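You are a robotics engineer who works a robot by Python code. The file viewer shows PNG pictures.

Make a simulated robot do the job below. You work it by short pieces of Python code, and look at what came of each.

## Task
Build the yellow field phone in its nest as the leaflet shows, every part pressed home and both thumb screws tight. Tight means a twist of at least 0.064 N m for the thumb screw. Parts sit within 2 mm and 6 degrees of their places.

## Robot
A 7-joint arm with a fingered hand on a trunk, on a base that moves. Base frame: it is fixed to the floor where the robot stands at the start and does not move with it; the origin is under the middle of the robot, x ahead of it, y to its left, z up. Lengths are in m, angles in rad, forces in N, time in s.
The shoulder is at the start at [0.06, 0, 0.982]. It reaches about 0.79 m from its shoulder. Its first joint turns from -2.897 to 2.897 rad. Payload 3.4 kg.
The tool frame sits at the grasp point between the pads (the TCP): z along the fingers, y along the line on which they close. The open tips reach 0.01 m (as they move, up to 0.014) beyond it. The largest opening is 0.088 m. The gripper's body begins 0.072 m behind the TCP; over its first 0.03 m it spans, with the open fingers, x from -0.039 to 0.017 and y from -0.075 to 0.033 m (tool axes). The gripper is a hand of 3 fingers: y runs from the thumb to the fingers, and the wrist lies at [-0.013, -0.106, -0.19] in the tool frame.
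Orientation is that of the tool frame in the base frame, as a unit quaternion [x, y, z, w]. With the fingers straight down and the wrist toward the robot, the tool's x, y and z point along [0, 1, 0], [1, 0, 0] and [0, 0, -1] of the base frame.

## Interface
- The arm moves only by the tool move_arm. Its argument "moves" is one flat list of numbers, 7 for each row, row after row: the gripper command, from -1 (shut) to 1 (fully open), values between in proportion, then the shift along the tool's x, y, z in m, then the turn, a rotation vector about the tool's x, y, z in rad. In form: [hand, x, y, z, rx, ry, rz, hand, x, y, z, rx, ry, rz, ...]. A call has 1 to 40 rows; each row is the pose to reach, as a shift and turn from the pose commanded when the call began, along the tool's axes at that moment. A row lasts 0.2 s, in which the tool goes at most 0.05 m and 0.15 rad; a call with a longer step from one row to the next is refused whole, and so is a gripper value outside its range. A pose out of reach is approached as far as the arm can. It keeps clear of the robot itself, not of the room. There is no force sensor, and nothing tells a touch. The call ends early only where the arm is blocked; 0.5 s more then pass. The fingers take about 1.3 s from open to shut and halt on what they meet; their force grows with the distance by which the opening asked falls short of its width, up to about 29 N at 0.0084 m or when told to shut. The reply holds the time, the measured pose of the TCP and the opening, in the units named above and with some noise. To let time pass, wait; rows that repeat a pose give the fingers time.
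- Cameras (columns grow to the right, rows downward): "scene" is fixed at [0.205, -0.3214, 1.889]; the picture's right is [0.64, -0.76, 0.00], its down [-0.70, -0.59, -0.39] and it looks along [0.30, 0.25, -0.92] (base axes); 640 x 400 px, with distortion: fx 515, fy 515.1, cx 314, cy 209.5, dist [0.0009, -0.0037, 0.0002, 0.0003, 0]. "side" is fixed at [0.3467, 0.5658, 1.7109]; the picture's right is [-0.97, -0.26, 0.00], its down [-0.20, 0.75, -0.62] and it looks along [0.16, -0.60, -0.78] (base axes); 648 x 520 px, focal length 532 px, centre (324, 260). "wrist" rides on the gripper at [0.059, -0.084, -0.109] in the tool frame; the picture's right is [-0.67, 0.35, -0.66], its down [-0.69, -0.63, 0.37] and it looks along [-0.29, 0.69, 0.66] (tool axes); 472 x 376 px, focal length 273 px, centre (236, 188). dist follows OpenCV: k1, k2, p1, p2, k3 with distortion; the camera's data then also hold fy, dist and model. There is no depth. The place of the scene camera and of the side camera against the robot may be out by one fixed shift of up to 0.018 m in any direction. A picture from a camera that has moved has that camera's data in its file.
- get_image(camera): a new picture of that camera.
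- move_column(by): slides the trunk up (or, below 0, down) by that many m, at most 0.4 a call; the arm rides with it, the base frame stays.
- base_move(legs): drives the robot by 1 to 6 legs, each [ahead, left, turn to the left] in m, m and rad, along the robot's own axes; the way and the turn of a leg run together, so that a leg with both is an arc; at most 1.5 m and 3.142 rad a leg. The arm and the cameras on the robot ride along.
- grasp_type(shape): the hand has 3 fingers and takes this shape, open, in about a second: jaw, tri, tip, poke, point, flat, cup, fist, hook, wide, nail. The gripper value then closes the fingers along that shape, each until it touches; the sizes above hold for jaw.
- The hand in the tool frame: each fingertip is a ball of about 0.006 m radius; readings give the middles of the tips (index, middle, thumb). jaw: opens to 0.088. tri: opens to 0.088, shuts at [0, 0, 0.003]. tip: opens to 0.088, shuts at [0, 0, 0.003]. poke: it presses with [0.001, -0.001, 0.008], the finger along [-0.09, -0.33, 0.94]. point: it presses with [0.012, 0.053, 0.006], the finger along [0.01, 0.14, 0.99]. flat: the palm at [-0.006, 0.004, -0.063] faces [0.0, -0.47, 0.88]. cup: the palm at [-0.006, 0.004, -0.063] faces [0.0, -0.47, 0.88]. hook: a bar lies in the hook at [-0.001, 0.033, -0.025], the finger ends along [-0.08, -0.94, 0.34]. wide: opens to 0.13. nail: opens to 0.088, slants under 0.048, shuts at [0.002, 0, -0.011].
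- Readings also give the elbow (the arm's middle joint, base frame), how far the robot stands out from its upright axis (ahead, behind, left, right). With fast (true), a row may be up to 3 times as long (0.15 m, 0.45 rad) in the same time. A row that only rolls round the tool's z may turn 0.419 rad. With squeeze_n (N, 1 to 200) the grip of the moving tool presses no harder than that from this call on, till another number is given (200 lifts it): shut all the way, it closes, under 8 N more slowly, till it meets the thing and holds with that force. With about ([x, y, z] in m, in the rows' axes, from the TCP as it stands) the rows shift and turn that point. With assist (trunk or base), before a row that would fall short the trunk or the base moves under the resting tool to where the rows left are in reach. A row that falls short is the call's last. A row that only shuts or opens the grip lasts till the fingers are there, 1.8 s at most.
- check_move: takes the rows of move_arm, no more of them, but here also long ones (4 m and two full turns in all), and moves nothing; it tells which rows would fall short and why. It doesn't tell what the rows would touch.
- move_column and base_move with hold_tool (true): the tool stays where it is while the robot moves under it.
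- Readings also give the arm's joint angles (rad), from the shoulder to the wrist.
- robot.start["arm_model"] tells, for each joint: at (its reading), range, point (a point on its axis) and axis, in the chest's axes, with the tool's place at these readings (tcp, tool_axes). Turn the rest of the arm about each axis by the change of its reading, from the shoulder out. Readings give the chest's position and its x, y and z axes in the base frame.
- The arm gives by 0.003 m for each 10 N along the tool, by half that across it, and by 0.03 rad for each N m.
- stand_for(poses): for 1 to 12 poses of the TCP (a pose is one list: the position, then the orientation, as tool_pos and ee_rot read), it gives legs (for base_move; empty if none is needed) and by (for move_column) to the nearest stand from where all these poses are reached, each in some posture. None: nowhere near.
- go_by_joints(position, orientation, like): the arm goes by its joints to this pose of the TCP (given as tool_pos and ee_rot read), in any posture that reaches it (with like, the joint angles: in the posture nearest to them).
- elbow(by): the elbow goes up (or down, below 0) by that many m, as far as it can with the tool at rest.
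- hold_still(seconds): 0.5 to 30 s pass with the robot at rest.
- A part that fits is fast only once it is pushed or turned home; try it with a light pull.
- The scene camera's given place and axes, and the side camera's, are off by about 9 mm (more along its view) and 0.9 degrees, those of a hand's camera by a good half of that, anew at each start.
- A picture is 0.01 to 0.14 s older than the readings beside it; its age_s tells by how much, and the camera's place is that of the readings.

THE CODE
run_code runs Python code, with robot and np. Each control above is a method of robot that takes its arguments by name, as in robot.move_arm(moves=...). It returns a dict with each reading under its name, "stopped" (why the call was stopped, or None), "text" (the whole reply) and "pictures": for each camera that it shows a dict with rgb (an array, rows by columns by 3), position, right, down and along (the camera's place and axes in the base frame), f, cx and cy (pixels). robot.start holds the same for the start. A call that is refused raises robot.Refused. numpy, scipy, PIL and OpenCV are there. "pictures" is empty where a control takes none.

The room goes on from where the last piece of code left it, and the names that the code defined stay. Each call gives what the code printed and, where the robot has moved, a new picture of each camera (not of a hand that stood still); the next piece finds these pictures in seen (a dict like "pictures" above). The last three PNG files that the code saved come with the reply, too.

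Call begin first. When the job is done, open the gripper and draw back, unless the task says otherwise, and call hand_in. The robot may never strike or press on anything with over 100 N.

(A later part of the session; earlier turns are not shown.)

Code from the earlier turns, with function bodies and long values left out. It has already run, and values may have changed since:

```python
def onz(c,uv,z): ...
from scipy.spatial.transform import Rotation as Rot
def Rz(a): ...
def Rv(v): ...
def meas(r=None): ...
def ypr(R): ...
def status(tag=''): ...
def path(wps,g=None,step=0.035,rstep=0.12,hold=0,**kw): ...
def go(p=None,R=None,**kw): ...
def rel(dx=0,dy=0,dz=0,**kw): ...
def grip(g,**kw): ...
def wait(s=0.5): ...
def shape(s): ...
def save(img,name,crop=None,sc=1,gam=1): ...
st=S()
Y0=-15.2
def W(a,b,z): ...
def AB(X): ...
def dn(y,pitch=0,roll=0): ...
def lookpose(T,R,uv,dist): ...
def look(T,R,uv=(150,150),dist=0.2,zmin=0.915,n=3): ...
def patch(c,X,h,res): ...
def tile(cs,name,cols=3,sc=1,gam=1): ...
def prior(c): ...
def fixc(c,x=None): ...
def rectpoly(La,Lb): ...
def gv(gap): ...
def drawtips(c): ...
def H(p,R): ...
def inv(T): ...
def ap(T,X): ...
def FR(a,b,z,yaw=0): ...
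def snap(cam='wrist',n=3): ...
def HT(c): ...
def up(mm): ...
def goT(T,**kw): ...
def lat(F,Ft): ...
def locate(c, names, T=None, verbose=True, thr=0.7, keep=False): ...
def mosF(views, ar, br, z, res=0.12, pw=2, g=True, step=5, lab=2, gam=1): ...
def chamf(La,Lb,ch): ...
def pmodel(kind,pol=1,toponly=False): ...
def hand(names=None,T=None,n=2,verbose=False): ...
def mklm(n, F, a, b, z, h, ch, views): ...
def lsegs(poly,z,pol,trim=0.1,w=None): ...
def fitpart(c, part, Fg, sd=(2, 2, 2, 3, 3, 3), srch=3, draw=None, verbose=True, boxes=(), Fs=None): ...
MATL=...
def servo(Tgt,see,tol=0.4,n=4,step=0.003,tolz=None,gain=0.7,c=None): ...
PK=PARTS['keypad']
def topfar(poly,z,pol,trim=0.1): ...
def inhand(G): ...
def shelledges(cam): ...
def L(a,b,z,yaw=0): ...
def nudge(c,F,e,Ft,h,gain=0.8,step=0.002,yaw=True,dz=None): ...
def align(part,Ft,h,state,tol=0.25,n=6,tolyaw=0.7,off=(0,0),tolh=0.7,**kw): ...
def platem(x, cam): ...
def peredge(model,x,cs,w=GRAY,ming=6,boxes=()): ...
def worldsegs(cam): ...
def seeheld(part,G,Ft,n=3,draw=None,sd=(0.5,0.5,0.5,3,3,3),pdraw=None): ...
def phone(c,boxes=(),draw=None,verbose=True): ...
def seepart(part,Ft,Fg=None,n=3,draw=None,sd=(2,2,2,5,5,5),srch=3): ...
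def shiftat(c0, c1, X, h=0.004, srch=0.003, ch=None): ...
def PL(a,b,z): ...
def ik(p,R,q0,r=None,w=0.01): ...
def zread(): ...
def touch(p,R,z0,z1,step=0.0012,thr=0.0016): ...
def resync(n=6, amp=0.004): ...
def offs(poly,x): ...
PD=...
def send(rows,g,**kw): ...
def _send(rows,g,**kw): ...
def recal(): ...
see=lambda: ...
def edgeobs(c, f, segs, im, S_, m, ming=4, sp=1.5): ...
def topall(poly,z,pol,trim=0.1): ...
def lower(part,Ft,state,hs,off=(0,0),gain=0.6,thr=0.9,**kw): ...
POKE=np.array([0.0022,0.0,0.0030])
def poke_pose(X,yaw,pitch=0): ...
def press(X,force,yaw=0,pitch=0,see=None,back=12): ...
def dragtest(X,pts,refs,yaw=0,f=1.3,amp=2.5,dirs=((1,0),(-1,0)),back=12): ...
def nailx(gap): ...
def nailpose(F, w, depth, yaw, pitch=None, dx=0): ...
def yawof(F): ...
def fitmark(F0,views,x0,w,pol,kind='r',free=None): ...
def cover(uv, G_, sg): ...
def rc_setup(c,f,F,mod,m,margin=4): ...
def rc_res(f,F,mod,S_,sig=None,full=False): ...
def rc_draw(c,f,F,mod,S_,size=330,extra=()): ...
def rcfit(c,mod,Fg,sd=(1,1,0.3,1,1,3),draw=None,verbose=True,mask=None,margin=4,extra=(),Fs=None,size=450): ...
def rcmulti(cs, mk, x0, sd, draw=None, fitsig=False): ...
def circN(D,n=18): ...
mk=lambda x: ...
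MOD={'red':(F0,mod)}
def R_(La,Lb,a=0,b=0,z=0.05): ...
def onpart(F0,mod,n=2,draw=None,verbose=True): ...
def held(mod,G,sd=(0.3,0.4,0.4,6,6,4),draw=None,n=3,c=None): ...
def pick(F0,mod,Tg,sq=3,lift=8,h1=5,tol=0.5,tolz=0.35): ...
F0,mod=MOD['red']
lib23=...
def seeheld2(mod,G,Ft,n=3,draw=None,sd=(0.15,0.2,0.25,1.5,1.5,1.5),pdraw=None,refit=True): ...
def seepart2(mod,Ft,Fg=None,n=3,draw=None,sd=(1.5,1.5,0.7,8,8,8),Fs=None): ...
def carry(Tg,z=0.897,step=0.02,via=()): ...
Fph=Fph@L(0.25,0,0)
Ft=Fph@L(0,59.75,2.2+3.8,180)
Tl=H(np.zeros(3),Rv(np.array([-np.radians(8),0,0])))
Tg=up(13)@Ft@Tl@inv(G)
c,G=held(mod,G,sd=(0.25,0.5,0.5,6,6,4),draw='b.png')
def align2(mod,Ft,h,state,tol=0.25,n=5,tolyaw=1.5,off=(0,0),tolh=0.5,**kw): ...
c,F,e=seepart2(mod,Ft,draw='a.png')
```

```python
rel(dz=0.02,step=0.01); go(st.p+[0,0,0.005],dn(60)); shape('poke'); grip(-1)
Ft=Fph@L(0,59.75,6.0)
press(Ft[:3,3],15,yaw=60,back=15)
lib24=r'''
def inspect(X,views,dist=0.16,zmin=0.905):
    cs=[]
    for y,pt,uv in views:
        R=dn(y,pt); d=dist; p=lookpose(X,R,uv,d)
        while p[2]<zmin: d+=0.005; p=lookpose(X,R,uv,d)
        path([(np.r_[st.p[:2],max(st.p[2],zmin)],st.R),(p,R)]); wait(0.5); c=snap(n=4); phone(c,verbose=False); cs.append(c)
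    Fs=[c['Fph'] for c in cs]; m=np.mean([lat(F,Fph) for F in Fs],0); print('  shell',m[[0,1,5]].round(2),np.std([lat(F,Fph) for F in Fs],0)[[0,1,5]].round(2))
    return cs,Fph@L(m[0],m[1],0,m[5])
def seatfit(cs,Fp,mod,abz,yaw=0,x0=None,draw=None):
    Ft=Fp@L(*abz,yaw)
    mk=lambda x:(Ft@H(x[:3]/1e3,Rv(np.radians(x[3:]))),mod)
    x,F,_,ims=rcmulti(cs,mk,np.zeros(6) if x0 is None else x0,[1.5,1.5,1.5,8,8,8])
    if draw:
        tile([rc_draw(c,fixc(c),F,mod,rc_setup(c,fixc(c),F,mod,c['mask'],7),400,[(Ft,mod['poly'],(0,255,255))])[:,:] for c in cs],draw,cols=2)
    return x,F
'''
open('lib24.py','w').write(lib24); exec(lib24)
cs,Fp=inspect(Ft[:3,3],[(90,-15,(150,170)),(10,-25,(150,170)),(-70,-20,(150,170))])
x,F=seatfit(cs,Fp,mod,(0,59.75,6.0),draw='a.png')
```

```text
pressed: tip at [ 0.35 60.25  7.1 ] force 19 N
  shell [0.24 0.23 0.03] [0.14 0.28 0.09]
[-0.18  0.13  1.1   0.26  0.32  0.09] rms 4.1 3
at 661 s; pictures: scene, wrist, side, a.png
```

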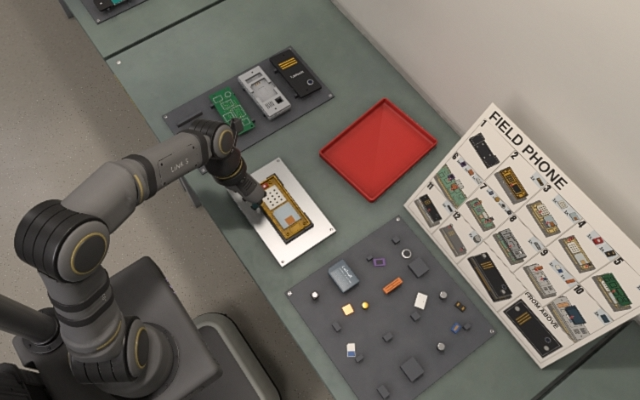

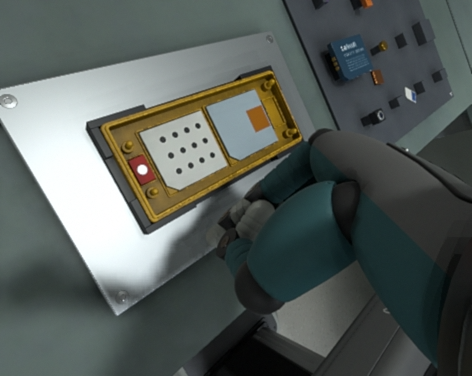

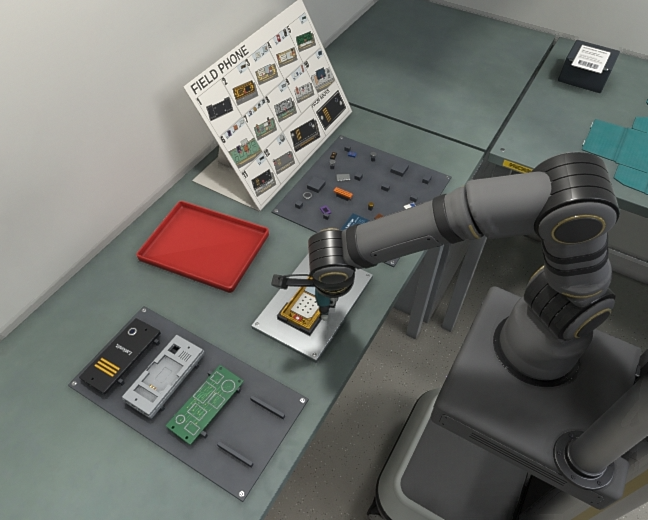

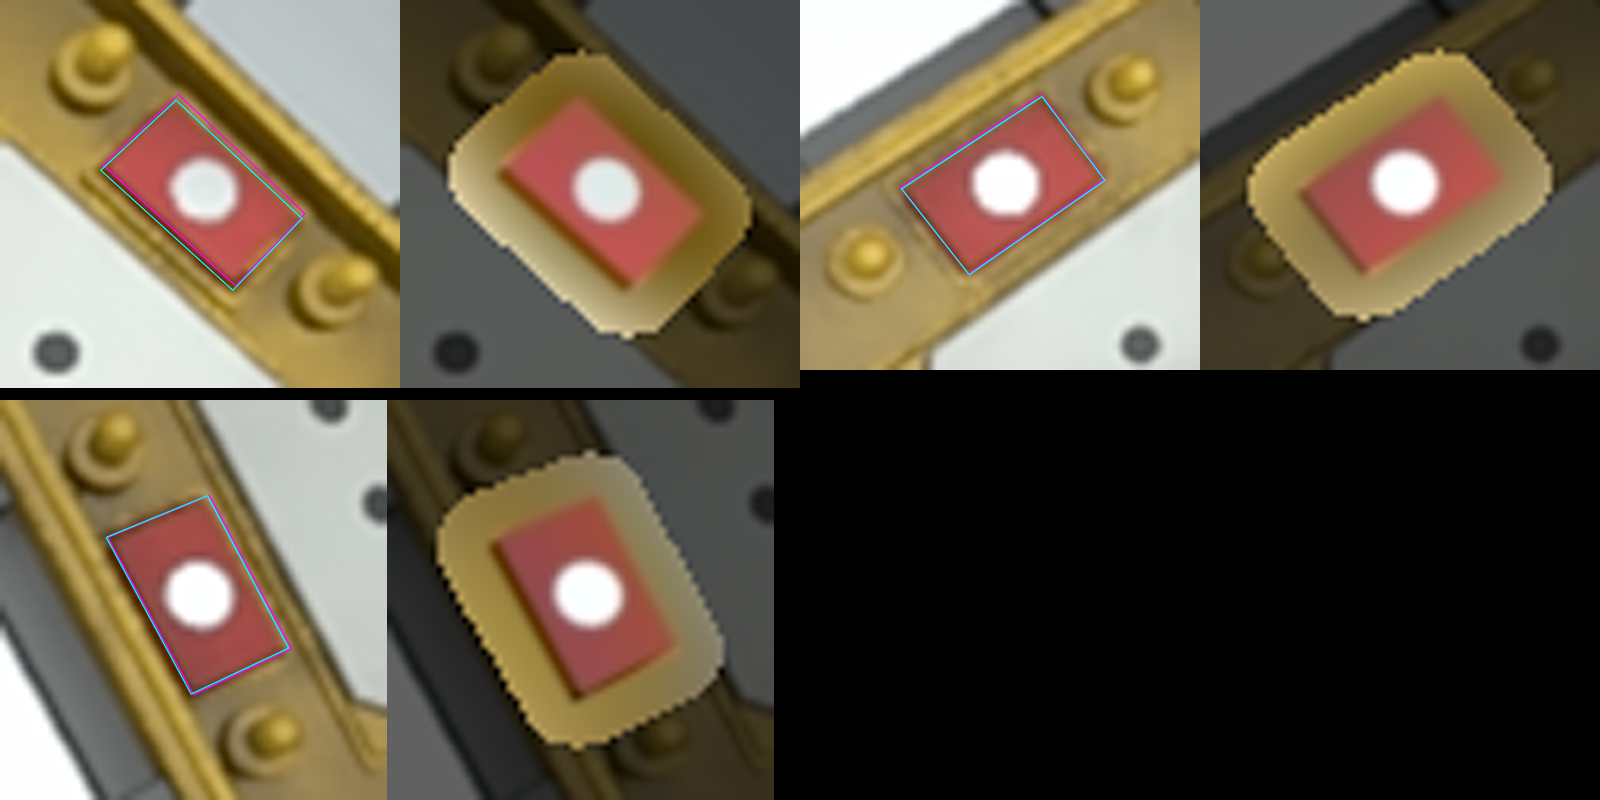

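```python
for c in cs:
    Fk_=fitpart(c,PK,Fp@L(0,28,5.8),verbose=False); Fd_=fitpart(c,PD,Fp@L(0,-24,6.3),verbose=False)
    print(lat(Fk_,Fp).round(2),lat(Fd_,Fp).round(2),'h-read',(AB(c['P']-prior(c)[0])*1e3).round(1),'h-cmd',(AB(c['P']-c['cp'])*1e3).round(1))
mk_=dict(poly=chamf(42,46,6),t=1.5,marks=[(circN(3.6)+[a,b],0.1) for a in (11.8,0.8,-10.2) for b in (11.1,2.2,-6.7,-15.6)])
x,F=seatfit(cs,Fp,mk_,(0,28,5.8))
md_=dict(poly=chamf(44,48,6),t=2,marks=[R_(17.3,16.1,0.1,-14.4)])
x,F=seatfit(cs,Fp,md_,(0,-24,6.3))
V_=[(c,Fp) for c in cs]
tile([mosF(V_,(-22,22),(46,72),z,0.08,pw=0) for z in (3.6,4.4,5.2,6.5,7.5,8.5)],'a.png',cols=3)
```

```text
[-0.09 28.35  4.08 -0.94 -0.27  0.07] [  0.12 -23.87   3.96  -0.33   1.13   0.07] h-read [-0.9  0.2  0.6] h-cmd [ 0.1  0.6 -1.6]
[ 0.09 27.86  5.1  -0.24  1.19 -0.1 ] [  0.1  -24.59   4.72  -0.36   1.59  -0.11] h-read [-0.2 -0.9  0.3] h-cmd [-0.1  0.2 -0.2]
[-0.   27.54  4.52 -1.08  0.52 -0.19] [  0.04 -25.3    4.2   -0.64   0.41  -0.22] h-read [-0.5 -0.   0.1] h-cmd [-0.4  1.2 -0.1]
[ 0.05  0.1  -0.2  -0.57  0.59 -0.12] rms 3.8 3
[-0.15  0.43  0.13  0.89  1.13  0.23] rms 3.2 3
at 661 s; pictures: a.png
```

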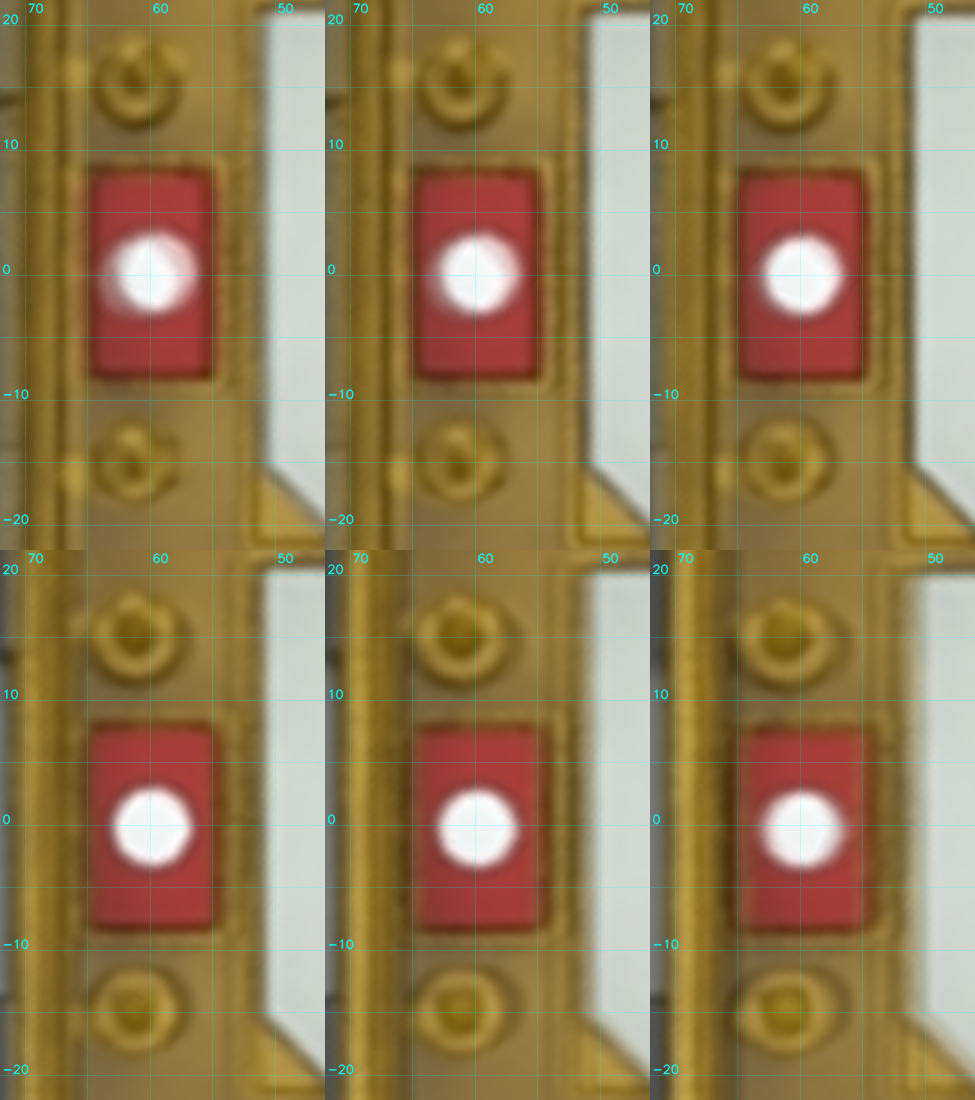

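```python
go(W(0.47,0.2,0.92),dn(0)); go(W(0.49,0.2,0.91),dn(60))
for nm,ab,z,f in [('red',(0,59.75),6.8,8),('red side',(5,59.5),6.8,8),('red side',(-5,59.5),6.8,8),('keypad',(0,44),5.6,8),('red',(0,59.75),6.8,32),('red',(0,59.75),6.8,8)]:
    print(nm,end=''); press(PL(*ab,z),f,yaw=60,back=10)
```

```text
red  pressed: tip at [ 0.04 60.6   6.34] force 6 N
red side  pressed: tip at [ 5.62 59.35  6.38] force 7 N
red side  pressed: tip at [-5.15 59.12  6.83] force 8 N
keypad  pressed: tip at [ 0.37 43.64  6.43] force 11 N
red  pressed: tip at [ 0.54 61.31  6.23] force 30 N
red  pressed: tip at [ 0.25 59.18  7.62] force 11 N
at 706 s; pictures: scene, wrist, side
```

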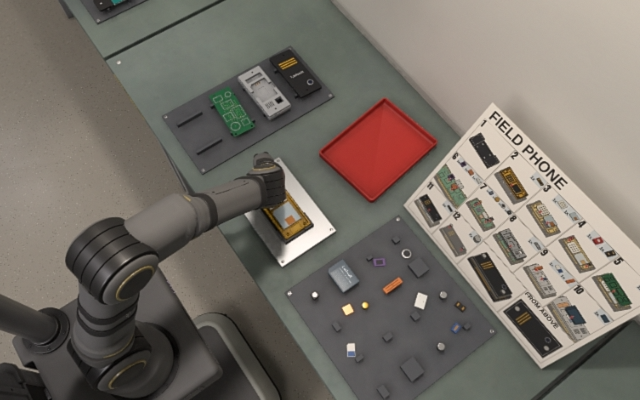

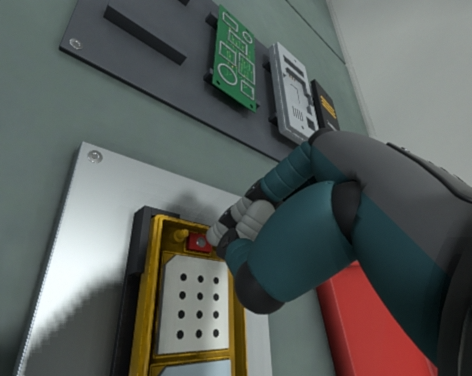

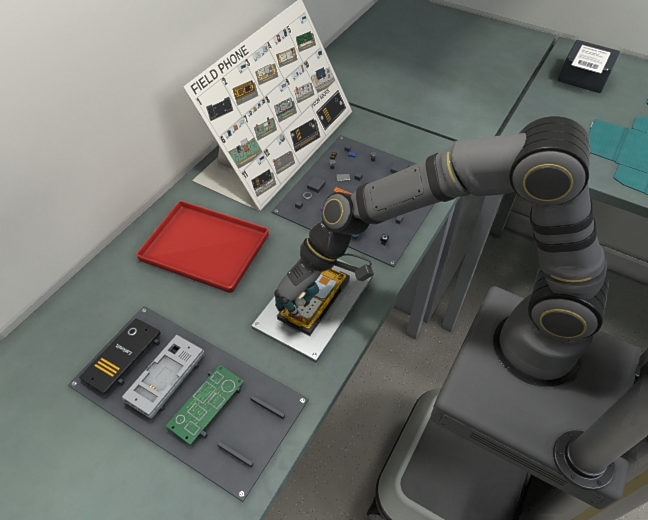

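```python
def nailpose(F,w,depth,yaw,pitch=None,dx=0,roll=9):
    pitch=np.degrees(0.5/(w+1)) if pitch is None else pitch
    R=dn(yaw,pitch,roll); tl=np.array([nailx(w-6)+dx+0.0,-0.7,-3.7])/1e3
    return H(F[:3,3]-[0,0,depth/1e3]-R@tl,R)
rel(dz=0.03); shape('nail'); grip(gv(0.018))
F0,mod=MOD['black']; MATL.remove('black')
Tg=nailpose(F0,11.8,3.5,yawof(F0)-90)
path([(W(0.56,0.0,0.93),dn(20)),(Tg[:3,3]+[0,0,0.05],Tg[:3,:3])]); goT(up(12)@Tg,step=0.015); print(st.last['joint angles'])
c=onpart(F0,mod,draw='c.png')
```

```text
Traceback (most recent call last):
  File "code83", line 9, in <module>
    path([(W(0.56,0.0,0.93),dn(20)),(Tg[:3,3]+[0,0,0.05],Tg[:3,:3])]); goT(up(12)@Tg,step=0.015); print(st.last['joint angles'])
    ~~~~^^^^^^^^^^^^^^^^^^^^^^^^^^^^^^^^^^^^^^^^^^^^^^^^^^^^^^^^^^^^^
  File "code64", line 8, in send
    r=_send(rows[:n],g[:n] if hasattr(g,'__len__') else g,**kw); rows=rows[n:]
  File "code65", line 6, in _send
    r=_send2(rows,g,**kw)
RuntimeError: would fall short: row 15 (row 15: the arm is stretched; short by 0.014 m and 0.017 rad; no clear posture reaches the last pose from here; it does with the base 0.1 m ahead and 0.0 to the left; it does with the tool turned by [-0.017, -0.524, -0.087] rad about the base axes; with assist the robot looks for a place from which the rows are in reach)
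at 710 s; pictures: scene, wrist, side
```

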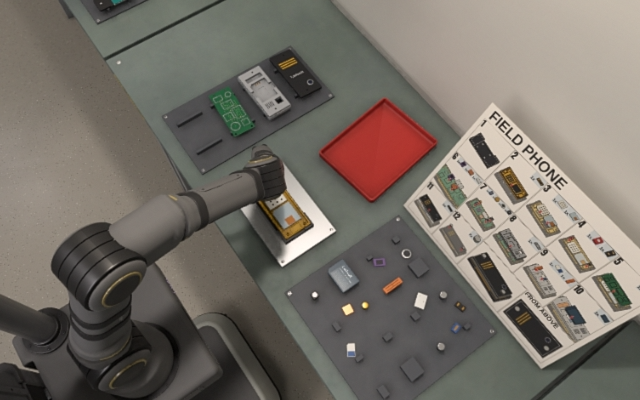

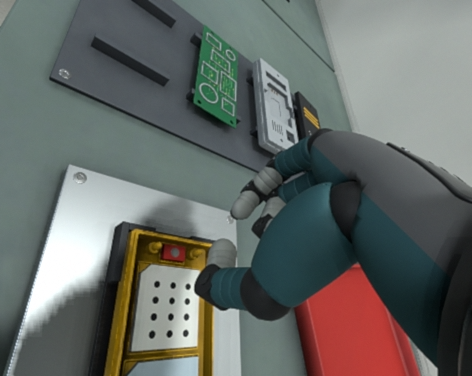

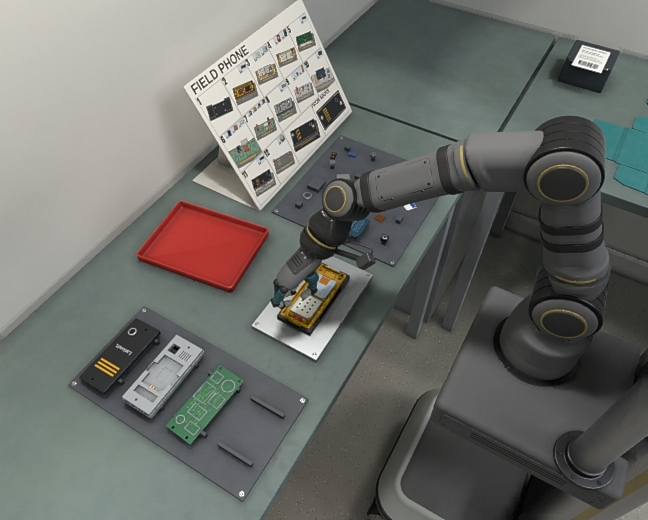

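```python
def basemove(ahead,left):
    C0=np.array(st.last['chest axes']).T; off=st.p-meas()[0]
    st.last=robot.base_move(legs=[[ahead,left,0]]); C1=np.array(st.last['chest axes']).T
    st.R=Rz(np.degrees(Rot.from_matrix(C1@C0.T).as_rotvec()[2]))@st.R; st.p=meas()[0]+0.5*off; st.log=[]
    print('base',st.last['stopped'],AB(np.array(st.last['chest position']))); status()
go(W(0.52,0.15,0.95),dn(20)); basemove(0.02,-0.09)
go(W(0.56,0.0,0.93),dn(20)); go(W(0.60,-0.12,0.92),dn(15)); go(Tg[:3,3]+[0,0,0.06],Tg[:3,:3]); recal(); goT(up(12)@Tg,step=0.015); print(st.last['joint angles'])
c=onpart(F0,mod,draw='c.png')
```

```text
base None [ 0.0446 -0.0582  1.0232]
 t 712.9 p [ 0.5382 -0.0835  0.9497] ypr [ 4.78 -0.08  0.08] err mm [0.2 0.2 0. ] rot mrad [1. 1. 0.] gap 0.0187 stop None
recal 2 [-1.04 -0.37  0.13] [1.1 3.  1.9]
[0.478, 0.913, -0.054, 1.134, 0.845, 0.815, -1.176]
  hand [ 659.29 -247.72  862.67] vs cmd [-0.11 -0.34  0.05] vs read [-0.4 -0.7 -0.2] [851.    1.8] ['blue', 'ms1']
at 719 s; pictures: scene, wrist, side, c.png
```

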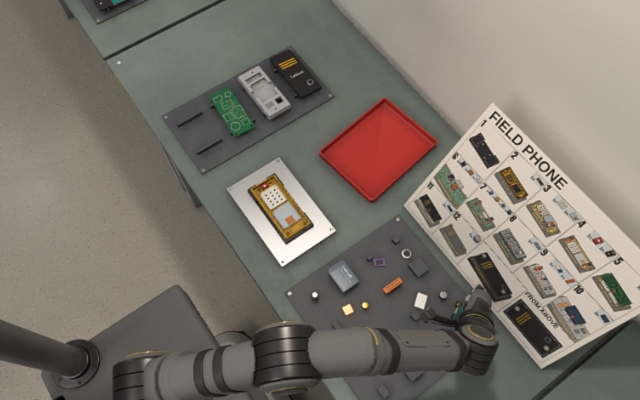

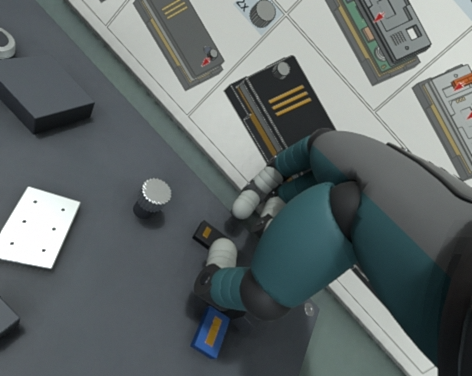

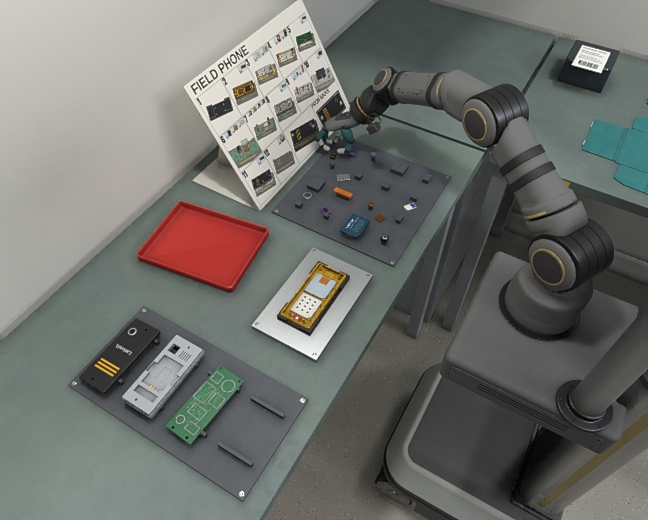

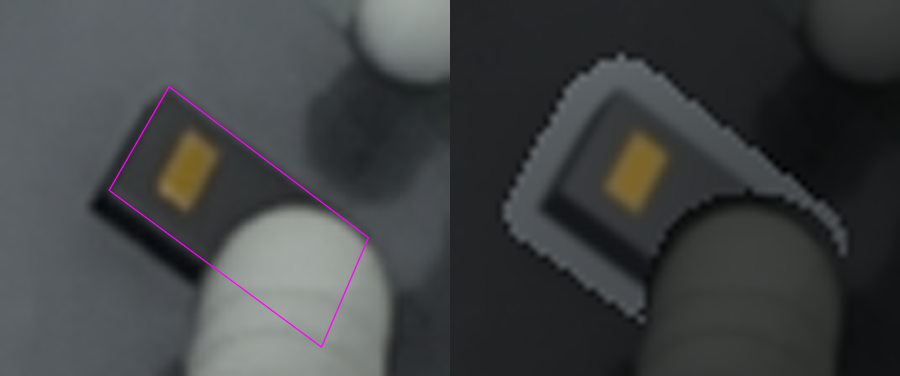

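```python
c,G=pick(F0,mod,Tg)
```

```text
hand [ 659.48 -247.51  855.55] vs cmd [ 0.08 -0.13 -0.07] vs read [-0.2 -0.3  0.4] [978.   2.] ['blue', 'ms1']
  hand [ 659.21 -247.18  850.75] vs cmd [-0.13  0.09  0.05] vs read [-0.7 -0.3 -0.3] [1088.    2.] ['blue', 'ms1']
  servo err [-0.19  0.2   0.13]
  before: in hand xyz [ 2.61 -0.44 -7.06] tilt about y -9.1 about x 2.2
  in hand xyz [ 2.71 -0.93 -7.12] tilt about y -9.2 about x 1.5 yaw -2.5 [836.    1.6] gap 0.0081 [[2.8, 8.7, -10.1], [2.6, -12.1, -12.4]]
  in hand xyz [ 3.04 -2.   -6.1 ] tilt about y -18.4 about x -2.1 yaw -3.8 [865.    2.6] gap 0.0076 [[2.8, 8.7, -10.1], [2.6, -12.1, -12.4]]
at 725 s; pictures: scene, wrist, side, a.png, b.png
```

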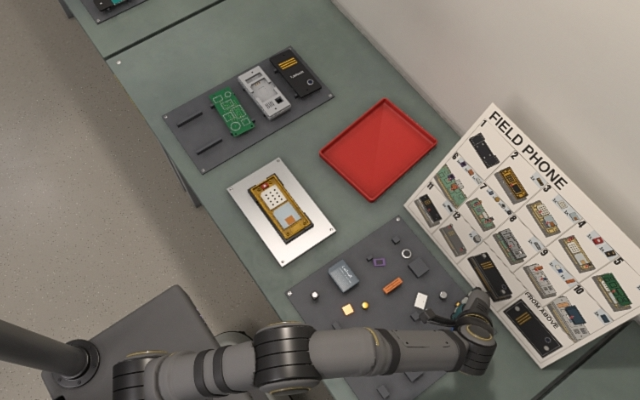

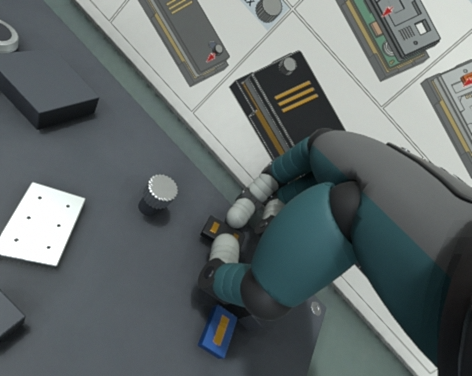

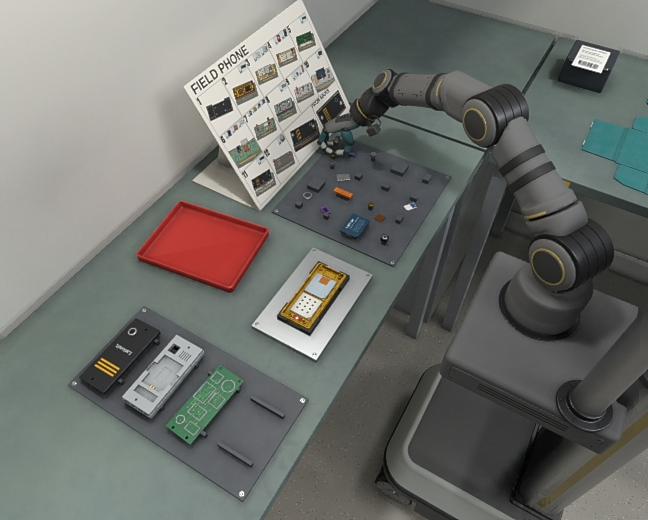

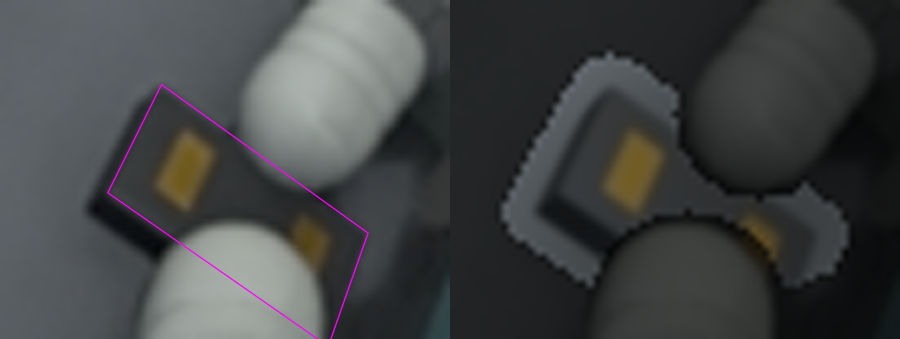

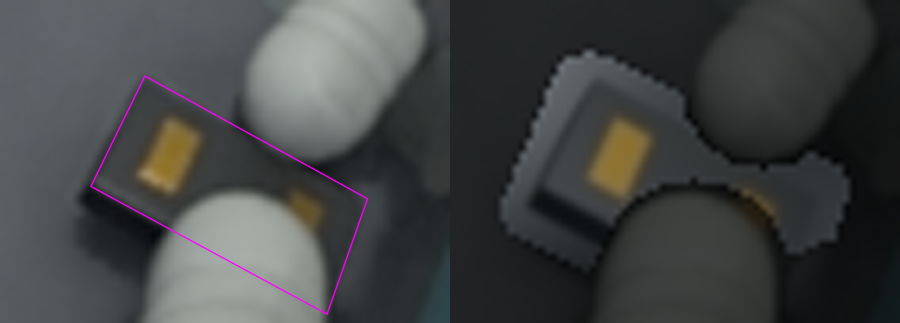

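```python
Fph=Fp.copy()
def totarget(Ft,G,h,pitch=0,yaws=(0,180),want=-90):
    best=None
    for y in yaws:
        F_=Ft@L(0,0,0,y); T=F_@inv(G); d=abs(((ypr(T[:3,:3])[0]-Y0-want)+180)%360-180)
        if best is None or d<best[0]: best=(d,F_,T)
    _,F_,T=best
    ax=np.cross([0,0,1.],T[:3,1]); ax/=np.linalg.norm(ax)   # pitch>0 raises the index side
    Q=H(F_[:3,3],np.eye(3))@H(np.zeros(3),Rv(-ax*np.radians(pitch)))@H(-F_[:3,3],np.eye(3))
    return F_,up(h)@Q@T
Ft,Tg=totarget(Fph@L(0,-58.25,6.5),G,13,pitch=6,want=-90); print(ypr(Tg[:3,:3]))
carry(Tg,via=[(W(0.56,-0.08,0.897),dn(-40,0,15))]); print(st.last['joint angles'])
c,G=held(mod,G,sd=(0.25,0.5,0.5,6,6,4),draw='b.png')
c,F,e=seeheld2(mod,G,Ft,draw='a.png',pdraw='c.png')
```

```text
[-109.06    3.97   18.08]
[-1.7, 1.4, -1.532, 1.813, 0.663, 1.234, 1.799]
  in hand xyz [ 3.55 -1.97 -5.91] tilt about y -22.0 about x 21.4 yaw -6.0 [545.    4.9] gap 0.0 [[3.9, 3.2, -10.3], [2.4, -6.1, -10.9]]
  ab h [ 0.59  2.37 12.76] tilt [16.8  2.6] yaw 1.7 | [ 3.71 -1.93 -5.92] [395.    4.6] gap 0.0 | h-cmd [ 0.7  1.8 -0.3] h-read [-0.1  0.2  0.5] shell [ 0.62 -0.05  0.04]
at 733 s; pictures: scene, wrist, side, cw.png, c.png, a.png
```

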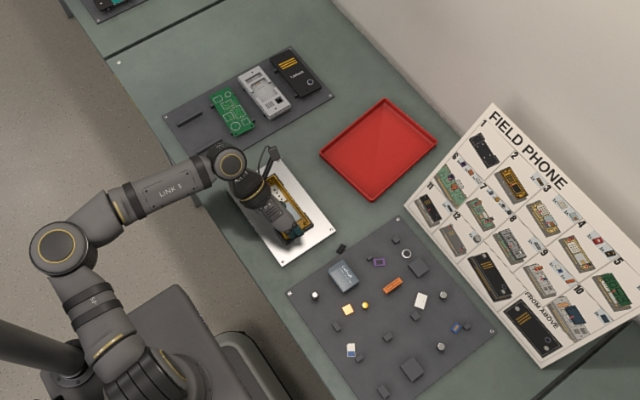

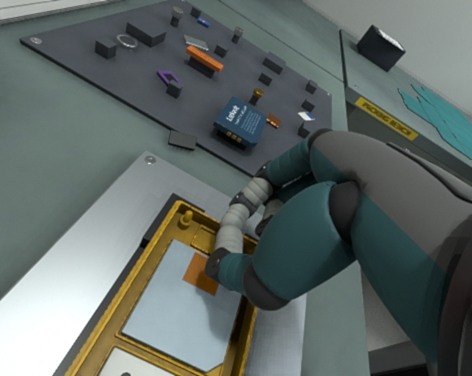

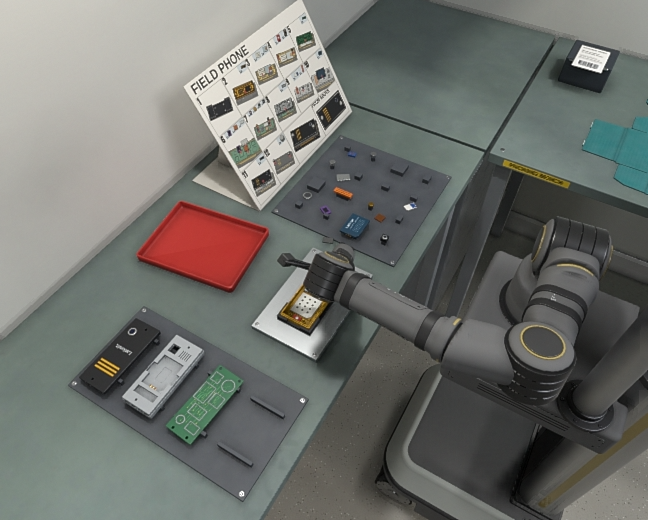

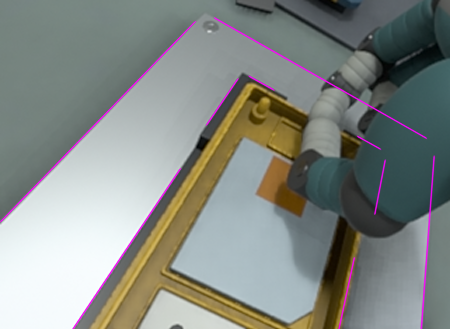

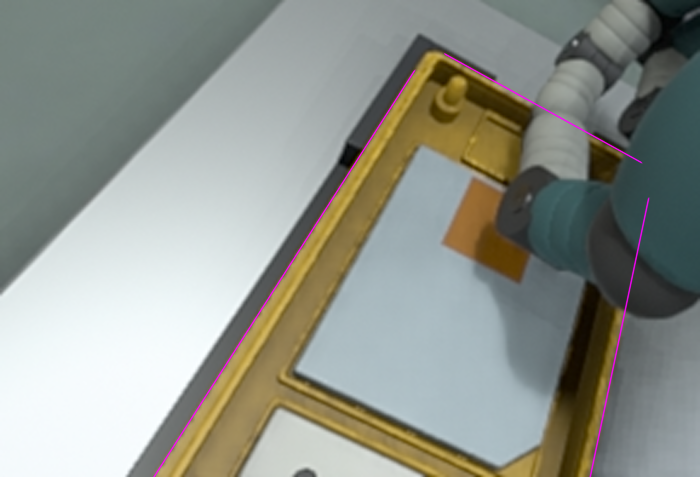

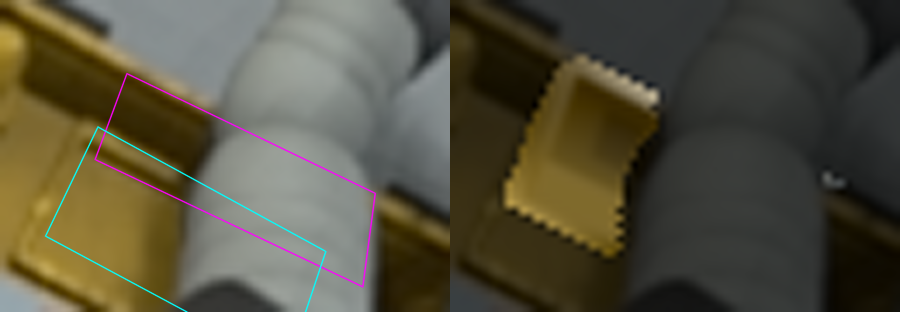

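```python
Xb=onz(fixc(c),(182,140),0.855); print(AB(Xb))
rel(dz=0.035,step=0.01); grip(1,squeeze_n=200); go(W(0.48,0.03,0.93),dn(-70)); shape('fist'); st.g=-1
B1=[]
for y,pt,uv in [(-70,-15,(150,170)),(0,-10,(150,170)),(80,-10,(150,170))]:
    c=look(Xb,dn(y,pt),uv,0.15,zmin=0.90)
    if c: locate(c,MATL); B1.append(c)
tile([patch(c,Xb,0.025,0.00012) for c in B1],'a.png',gam=0.7)
```

```text
[ 0.5369 -0.0075  0.855 ]
shot 279 abz [ 0.4819 -0.0127  0.9005] dist 0.185 elbow [0.1692 0.1348 1.1918] q [-1.431, 0.862, -1.496, 1.993, 0.597, 0.995, 0.944]
  hand abz [481.69 -10.94 900.66] vs cmd [-0.24  1.73  0.2 ] vs read [-0.2  0.5  0.7] rot [-0.25 -0.12 -0.11] purple shield antenna ms2
shot 280 abz [ 0.5168 -0.0608  0.9035] dist 0.19 elbow [ 0.1845 -0.0076  1.2683] q [-0.88, 0.283, -1.0, 2.077, 0.569, 0.49, -0.49]
  hand abz [516.98 -60.09 903.65] vs cmd [0.21 0.69 0.11] vs read [-0.5 -0.4 -0.5] rot [ 0.   -0.14 -0.19] battery gold ms0
shot 281 abz [ 0.5858 -0.0366  0.9035] dist 0.19 elbow [ 0.2975 -0.035   1.199 ] q [-0.211, 0.71, -0.469, 1.34, 0.817, 1.262, -1.857]
  hand abz [586.62 -35.83 902.02] vs cmd [ 0.79  0.73 -1.52] vs read [ 0.2 -0.3 -0.9] rot [-0.13  0.08 -0.09] purple ms0
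at 751 s; pictures: scene, wrist, side, a.png
```

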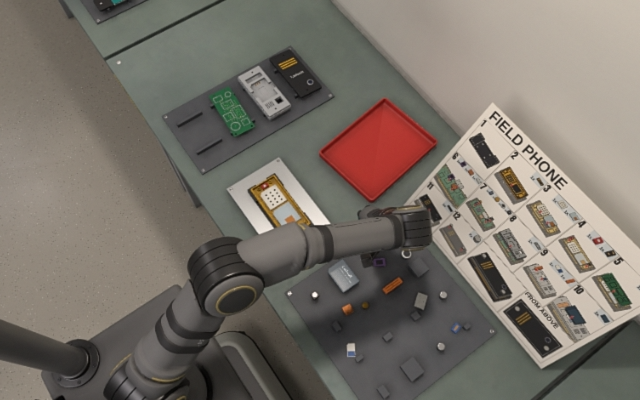

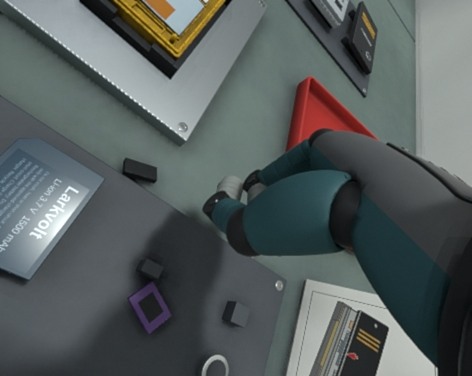

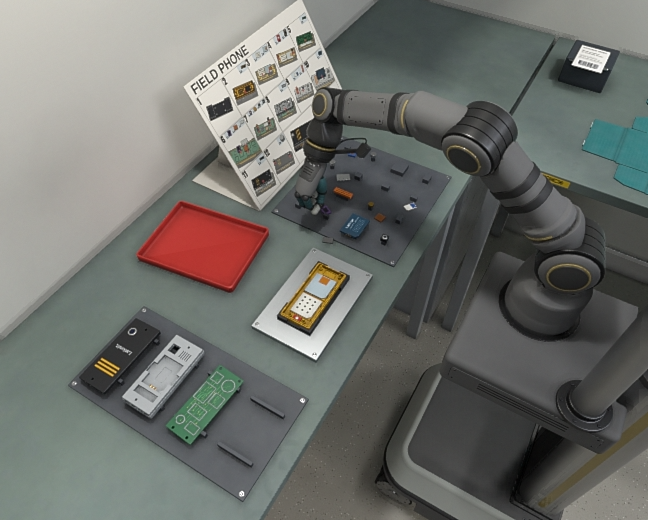

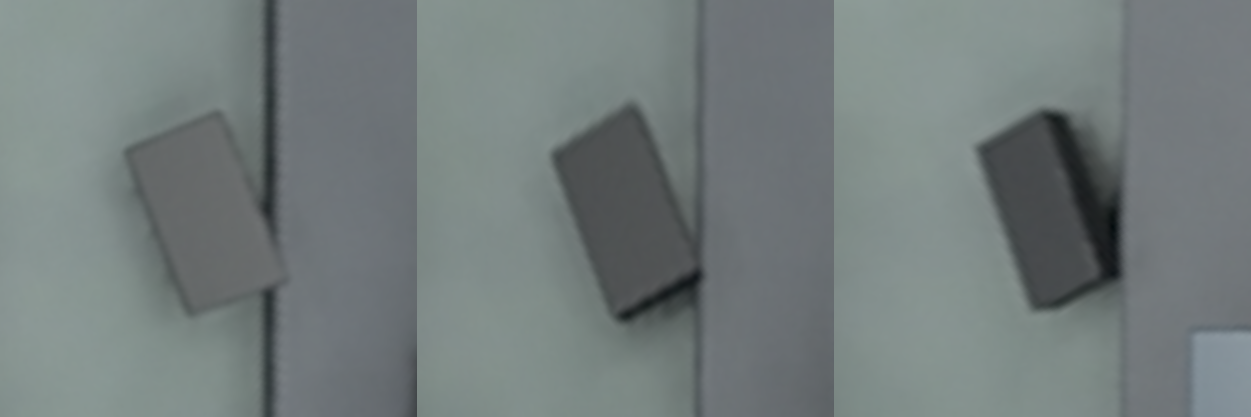

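```python
mb=dict(poly=rectpoly(21.8,11.8),t=4.0)
mk=lambda x:(FR(x[0],x[1],x[2],x[3])@H(np.zeros(3),Rv(np.radians([x[4],x[5],0]))),mb)
x,Fb,_,_=rcmulti(B1,mk,[536.3,-6.5,857,22,-20,5],[2,2,2,10,20,20],draw='a.png')
go(W(0.60,0.0,0.92),dn(20)); shape('tip'); ims=[]
for gp in (0.03,0.02,0.012,0.008):
    grip(gv(gp)); wait(0.5); c=snap(n=2); ims.append(drawtips(c)); print(gp,st.last['finger_gap'],st.last['fingertips'])
tile(ims,'b.png',cols=4)
```

```text
[536.56  -7.06 855.13  21.18 -23.65   5.46] rms 2.5 3
0.03 0.0284 [[0.0001, 0.0206, 0.0033], [-0.0071, -0.0031, -0.0395], [-0.0006, -0.0207, 0.003]]
0.02 0.0192 [[0.0005, 0.0149, 0.0033], [-0.0069, -0.0035, -0.0397], [-0.0003, -0.0167, 0.0022]]
0.012 0.0104 [[0.0, 0.0124, 0.0036], [-0.0069, -0.0035, -0.0397], [-0.0001, -0.0125, 0.0024]]
0.008 0.0076 [[0.0008, 0.0096, 0.0035], [-0.0068, -0.0032, -0.0391], [-0.0004, -0.0104, 0.0022]]
at 761 s; pictures: scene, wrist, side, a.png
```

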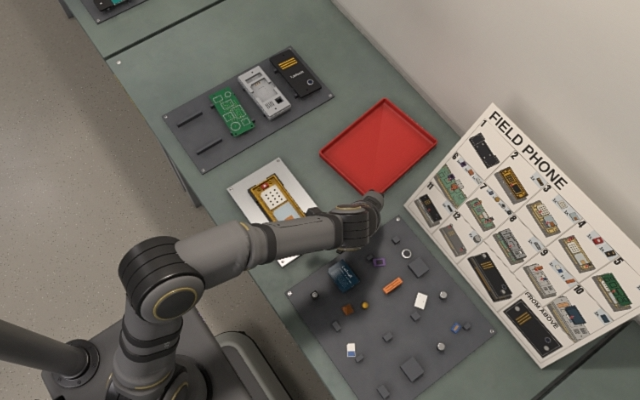

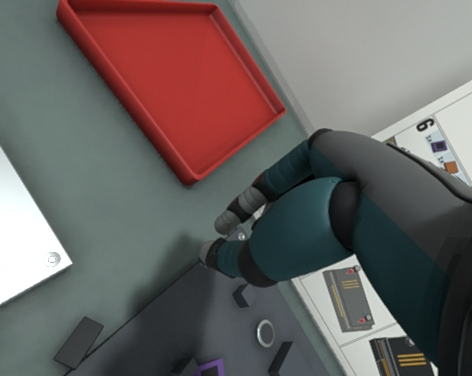

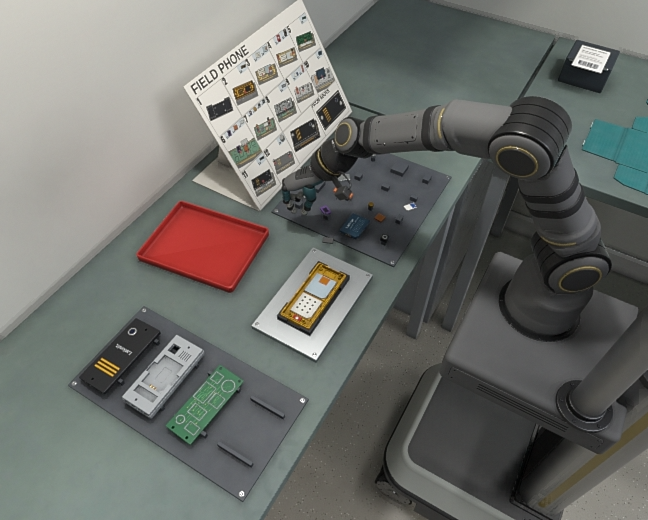

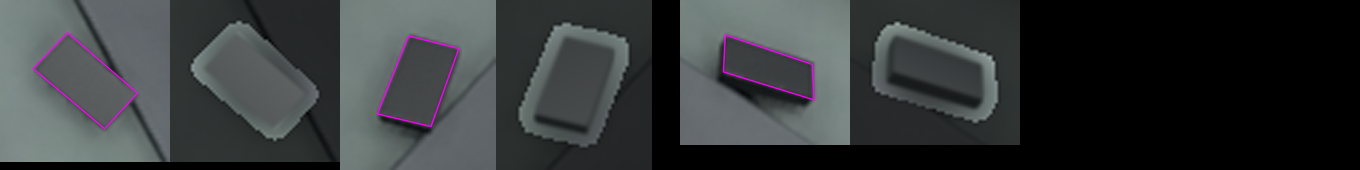

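```python
print(AB(onz(fixc(c),(190,183),0.865)))
shape('poke'); grip(-1)
def touchdown(p,R,z0,z1,step=0.001):
    go(np.r_[p[:2],z0],R,step=0.01); z=z0; d=[]
    while z>z1:
        z-=step; go(np.r_[p[:2],z]); wait(0.5); c=snap(n=1); d.append(prior(c)[0][2]-z)
        if len(d)>2 and d[-1]>0.002 and d[-2]>0.001: break
    locate(c,MATL); return c
c=touchdown(W(0.59,0.0,0),dn(0),0.864,0.852); print('table by touch',ap(HT(c),POKE)[2]-0.006)
rel(dz=0.02,step=0.005)
c=touchdown(W(0.60,-0.035,0),dn(0),0.868,0.857); print('mat by touch',ap(HT(c),POKE)[2]-0.006)
rel(dz=0.02,step=0.005)
```

```text
[0.6493 0.0401 0.865 ]
  hand abz [589.77   2.04 859.65] vs cmd [-0.23  2.04  2.65] vs read [-0.9 -0.3 -0.3] rot [ 0.24 -0.57 -0.05] purple
table by touch 0.8506591573066173
  hand abz [599.99 -33.2  863.76] vs cmd [-0.01  1.8   1.76] vs read [-0.1  0.2 -0.3] rot [ 0.12 -0.45  0.14] ms0
mat by touch 0.8547627489240577
at 781 s; pictures: scene, wrist, side
```

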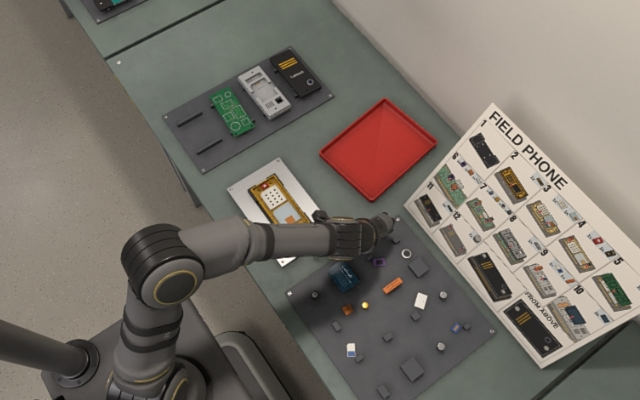

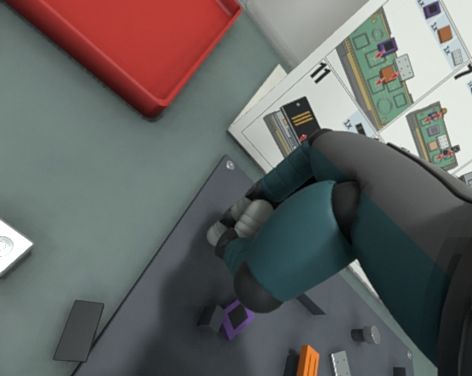

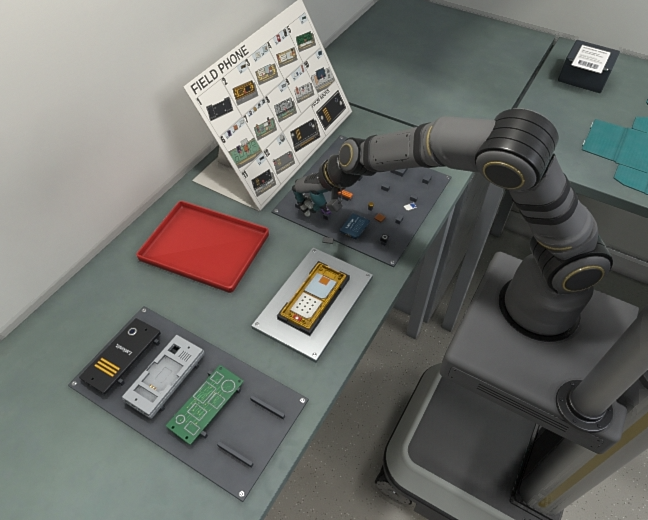

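```python
st.p=st.p+W(0,0.0013,0); st.log=[]
X=W(0.5366,-0.0071,0.856); Tp=poke_pose(X,0)
goT(up(25)@Tp); goT(up(4)@Tp,step=0.006); wait(0.5); c=snap(n=2); locate(c,MATL)
goT(up(-0.8)@Tp,step=0.001); wait(0.5); c=snap(n=2); locate(c,MATL); c1=c
path([(st.p+W(0.002,0.010,-0.0015),st.R)],step=0.002); wait(0.5); c=snap(n=2); locate(c,MATL); c2=c
path([(st.p+W(0.02,0.001,0),st.R)],step=0.003); wait(0.5); c=snap(n=2); locate(c,MATL)
rel(dz=0.025,step=0.004); wait(0.5); c3=snap(n=3); locate(c3,MATL)
tile([x['rgb'][170:330,130:300] for x in (c1,c2,c)],'a.png',sc=2.5)
```

```text
hand abz [536.45  -8.81 869.  ] vs cmd [-0.15  0.49  0.  ] vs read [-1.2 -0.4 -0.5] rot [-0.   -0.38  0.1 ] antenna ms0
  hand abz [536.85  -9.1  864.12] vs cmd [ 0.25  0.2  -0.08] vs read [-0.4  0.3 -0.3] rot [-0.03 -0.38  0.08] antenna ms0
  hand abz [538.59   1.53 863.11] vs cmd [-0.01  0.83  0.41] vs read [-0.3  0.9 -0.4] rot [-0.   -0.35  0.08] antenna ms0
  hand abz [558.35   1.71 862.6 ] vs cmd [-0.25  0.01 -0.1 ] vs read [-0.2 -0.3  0.5] rot [ 0.   -0.39  0.12] antenna
  hand abz [559.37   1.59 887.09] vs cmd [ 0.77 -0.11 -0.61] vs read [0.3 0.2 0.4] rot [ 0.02 -0.29  0.11] antenna ms0
at 793 s; pictures: scene, wrist, side, a.png
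```

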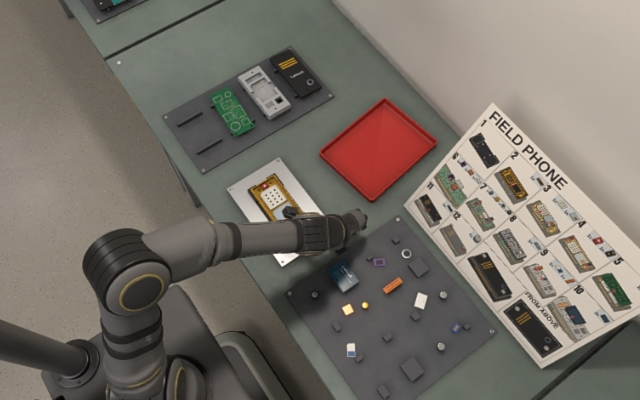

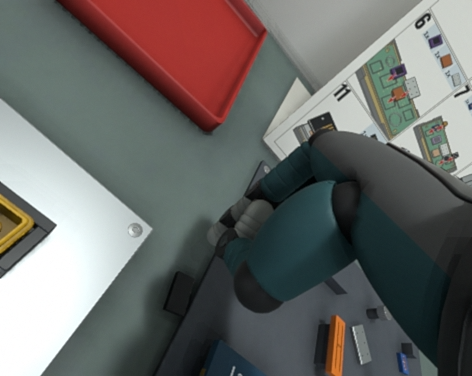

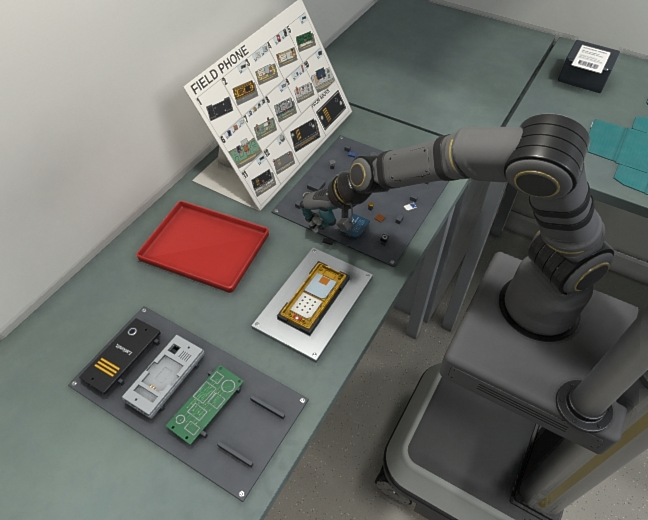

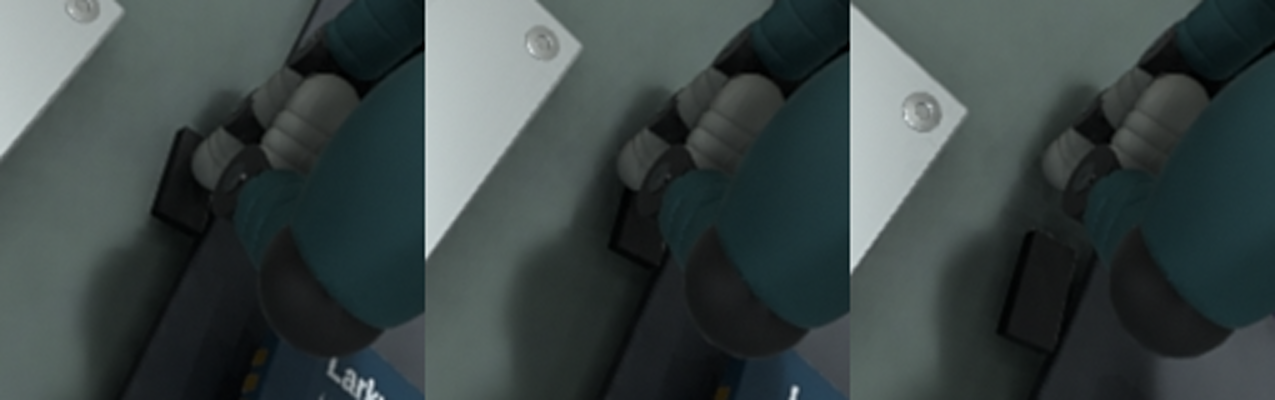

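```python
Fb=rcfit(c3,mb,Fb,sd=(3,3,0.3,3,3,10),draw='a.png')
X0=ap(Fb,[-0.004,-0.016,0]); X1=ap(Fb,[-0.004,0.002,0])
P0=poke_pose(np.r_[X0[:2],0.8552],0); P1=poke_pose(np.r_[X1[:2],0.8552],0)
goT(up(15)@P0); goT(P0,step=0.004); wait(0.5); c=snap(n=1); locate(c,MATL); c1=c
goT(P1,step=0.002); wait(0.5); c2=snap(n=1); locate(c2,MATL)
rel(dz=0.03,step=0.005); go(W(0.535,-0.045,0.895),dn(0,-10)); wait(0.5); c3=snap(n=3); locate(c3,MATL)
tile([x['rgb'][170:330,130:300] for x in (c1,c2)]+[patch(c3,W(0.536,-0.003,0.8544),0.024,0.0003)],'b.png',sc=2.5,gam=0.7)
```

```text
rc abz [535.59  -6.64 854.8 ] yaw 10.83 tilt(about b,a) 2.47 -16.95 px 1507 rms 1.8
  hand abz [535.25 -24.44 864.27] vs cmd [0.51 0.15 0.07] vs read [-0.2 -0.2  0. ] rot [ 0.12 -0.4   0.05] antenna
  hand abz [531.37  -7.52 864.21] vs cmd [0.09 0.2  0.01] vs read [-1.3 -0.7 -0.9] rot [ 0.09 -0.25  0.1 ] antenna battery
  hand abz [535.37 -45.6  894.7 ] vs cmd [ 0.37 -0.6  -0.3 ] vs read [-0.1 -0.1 -0.7] rot [ 0.06 -0.1   0.08] battery ms0
at 801 s; pictures: scene, wrist, side, a.png, b.png
```

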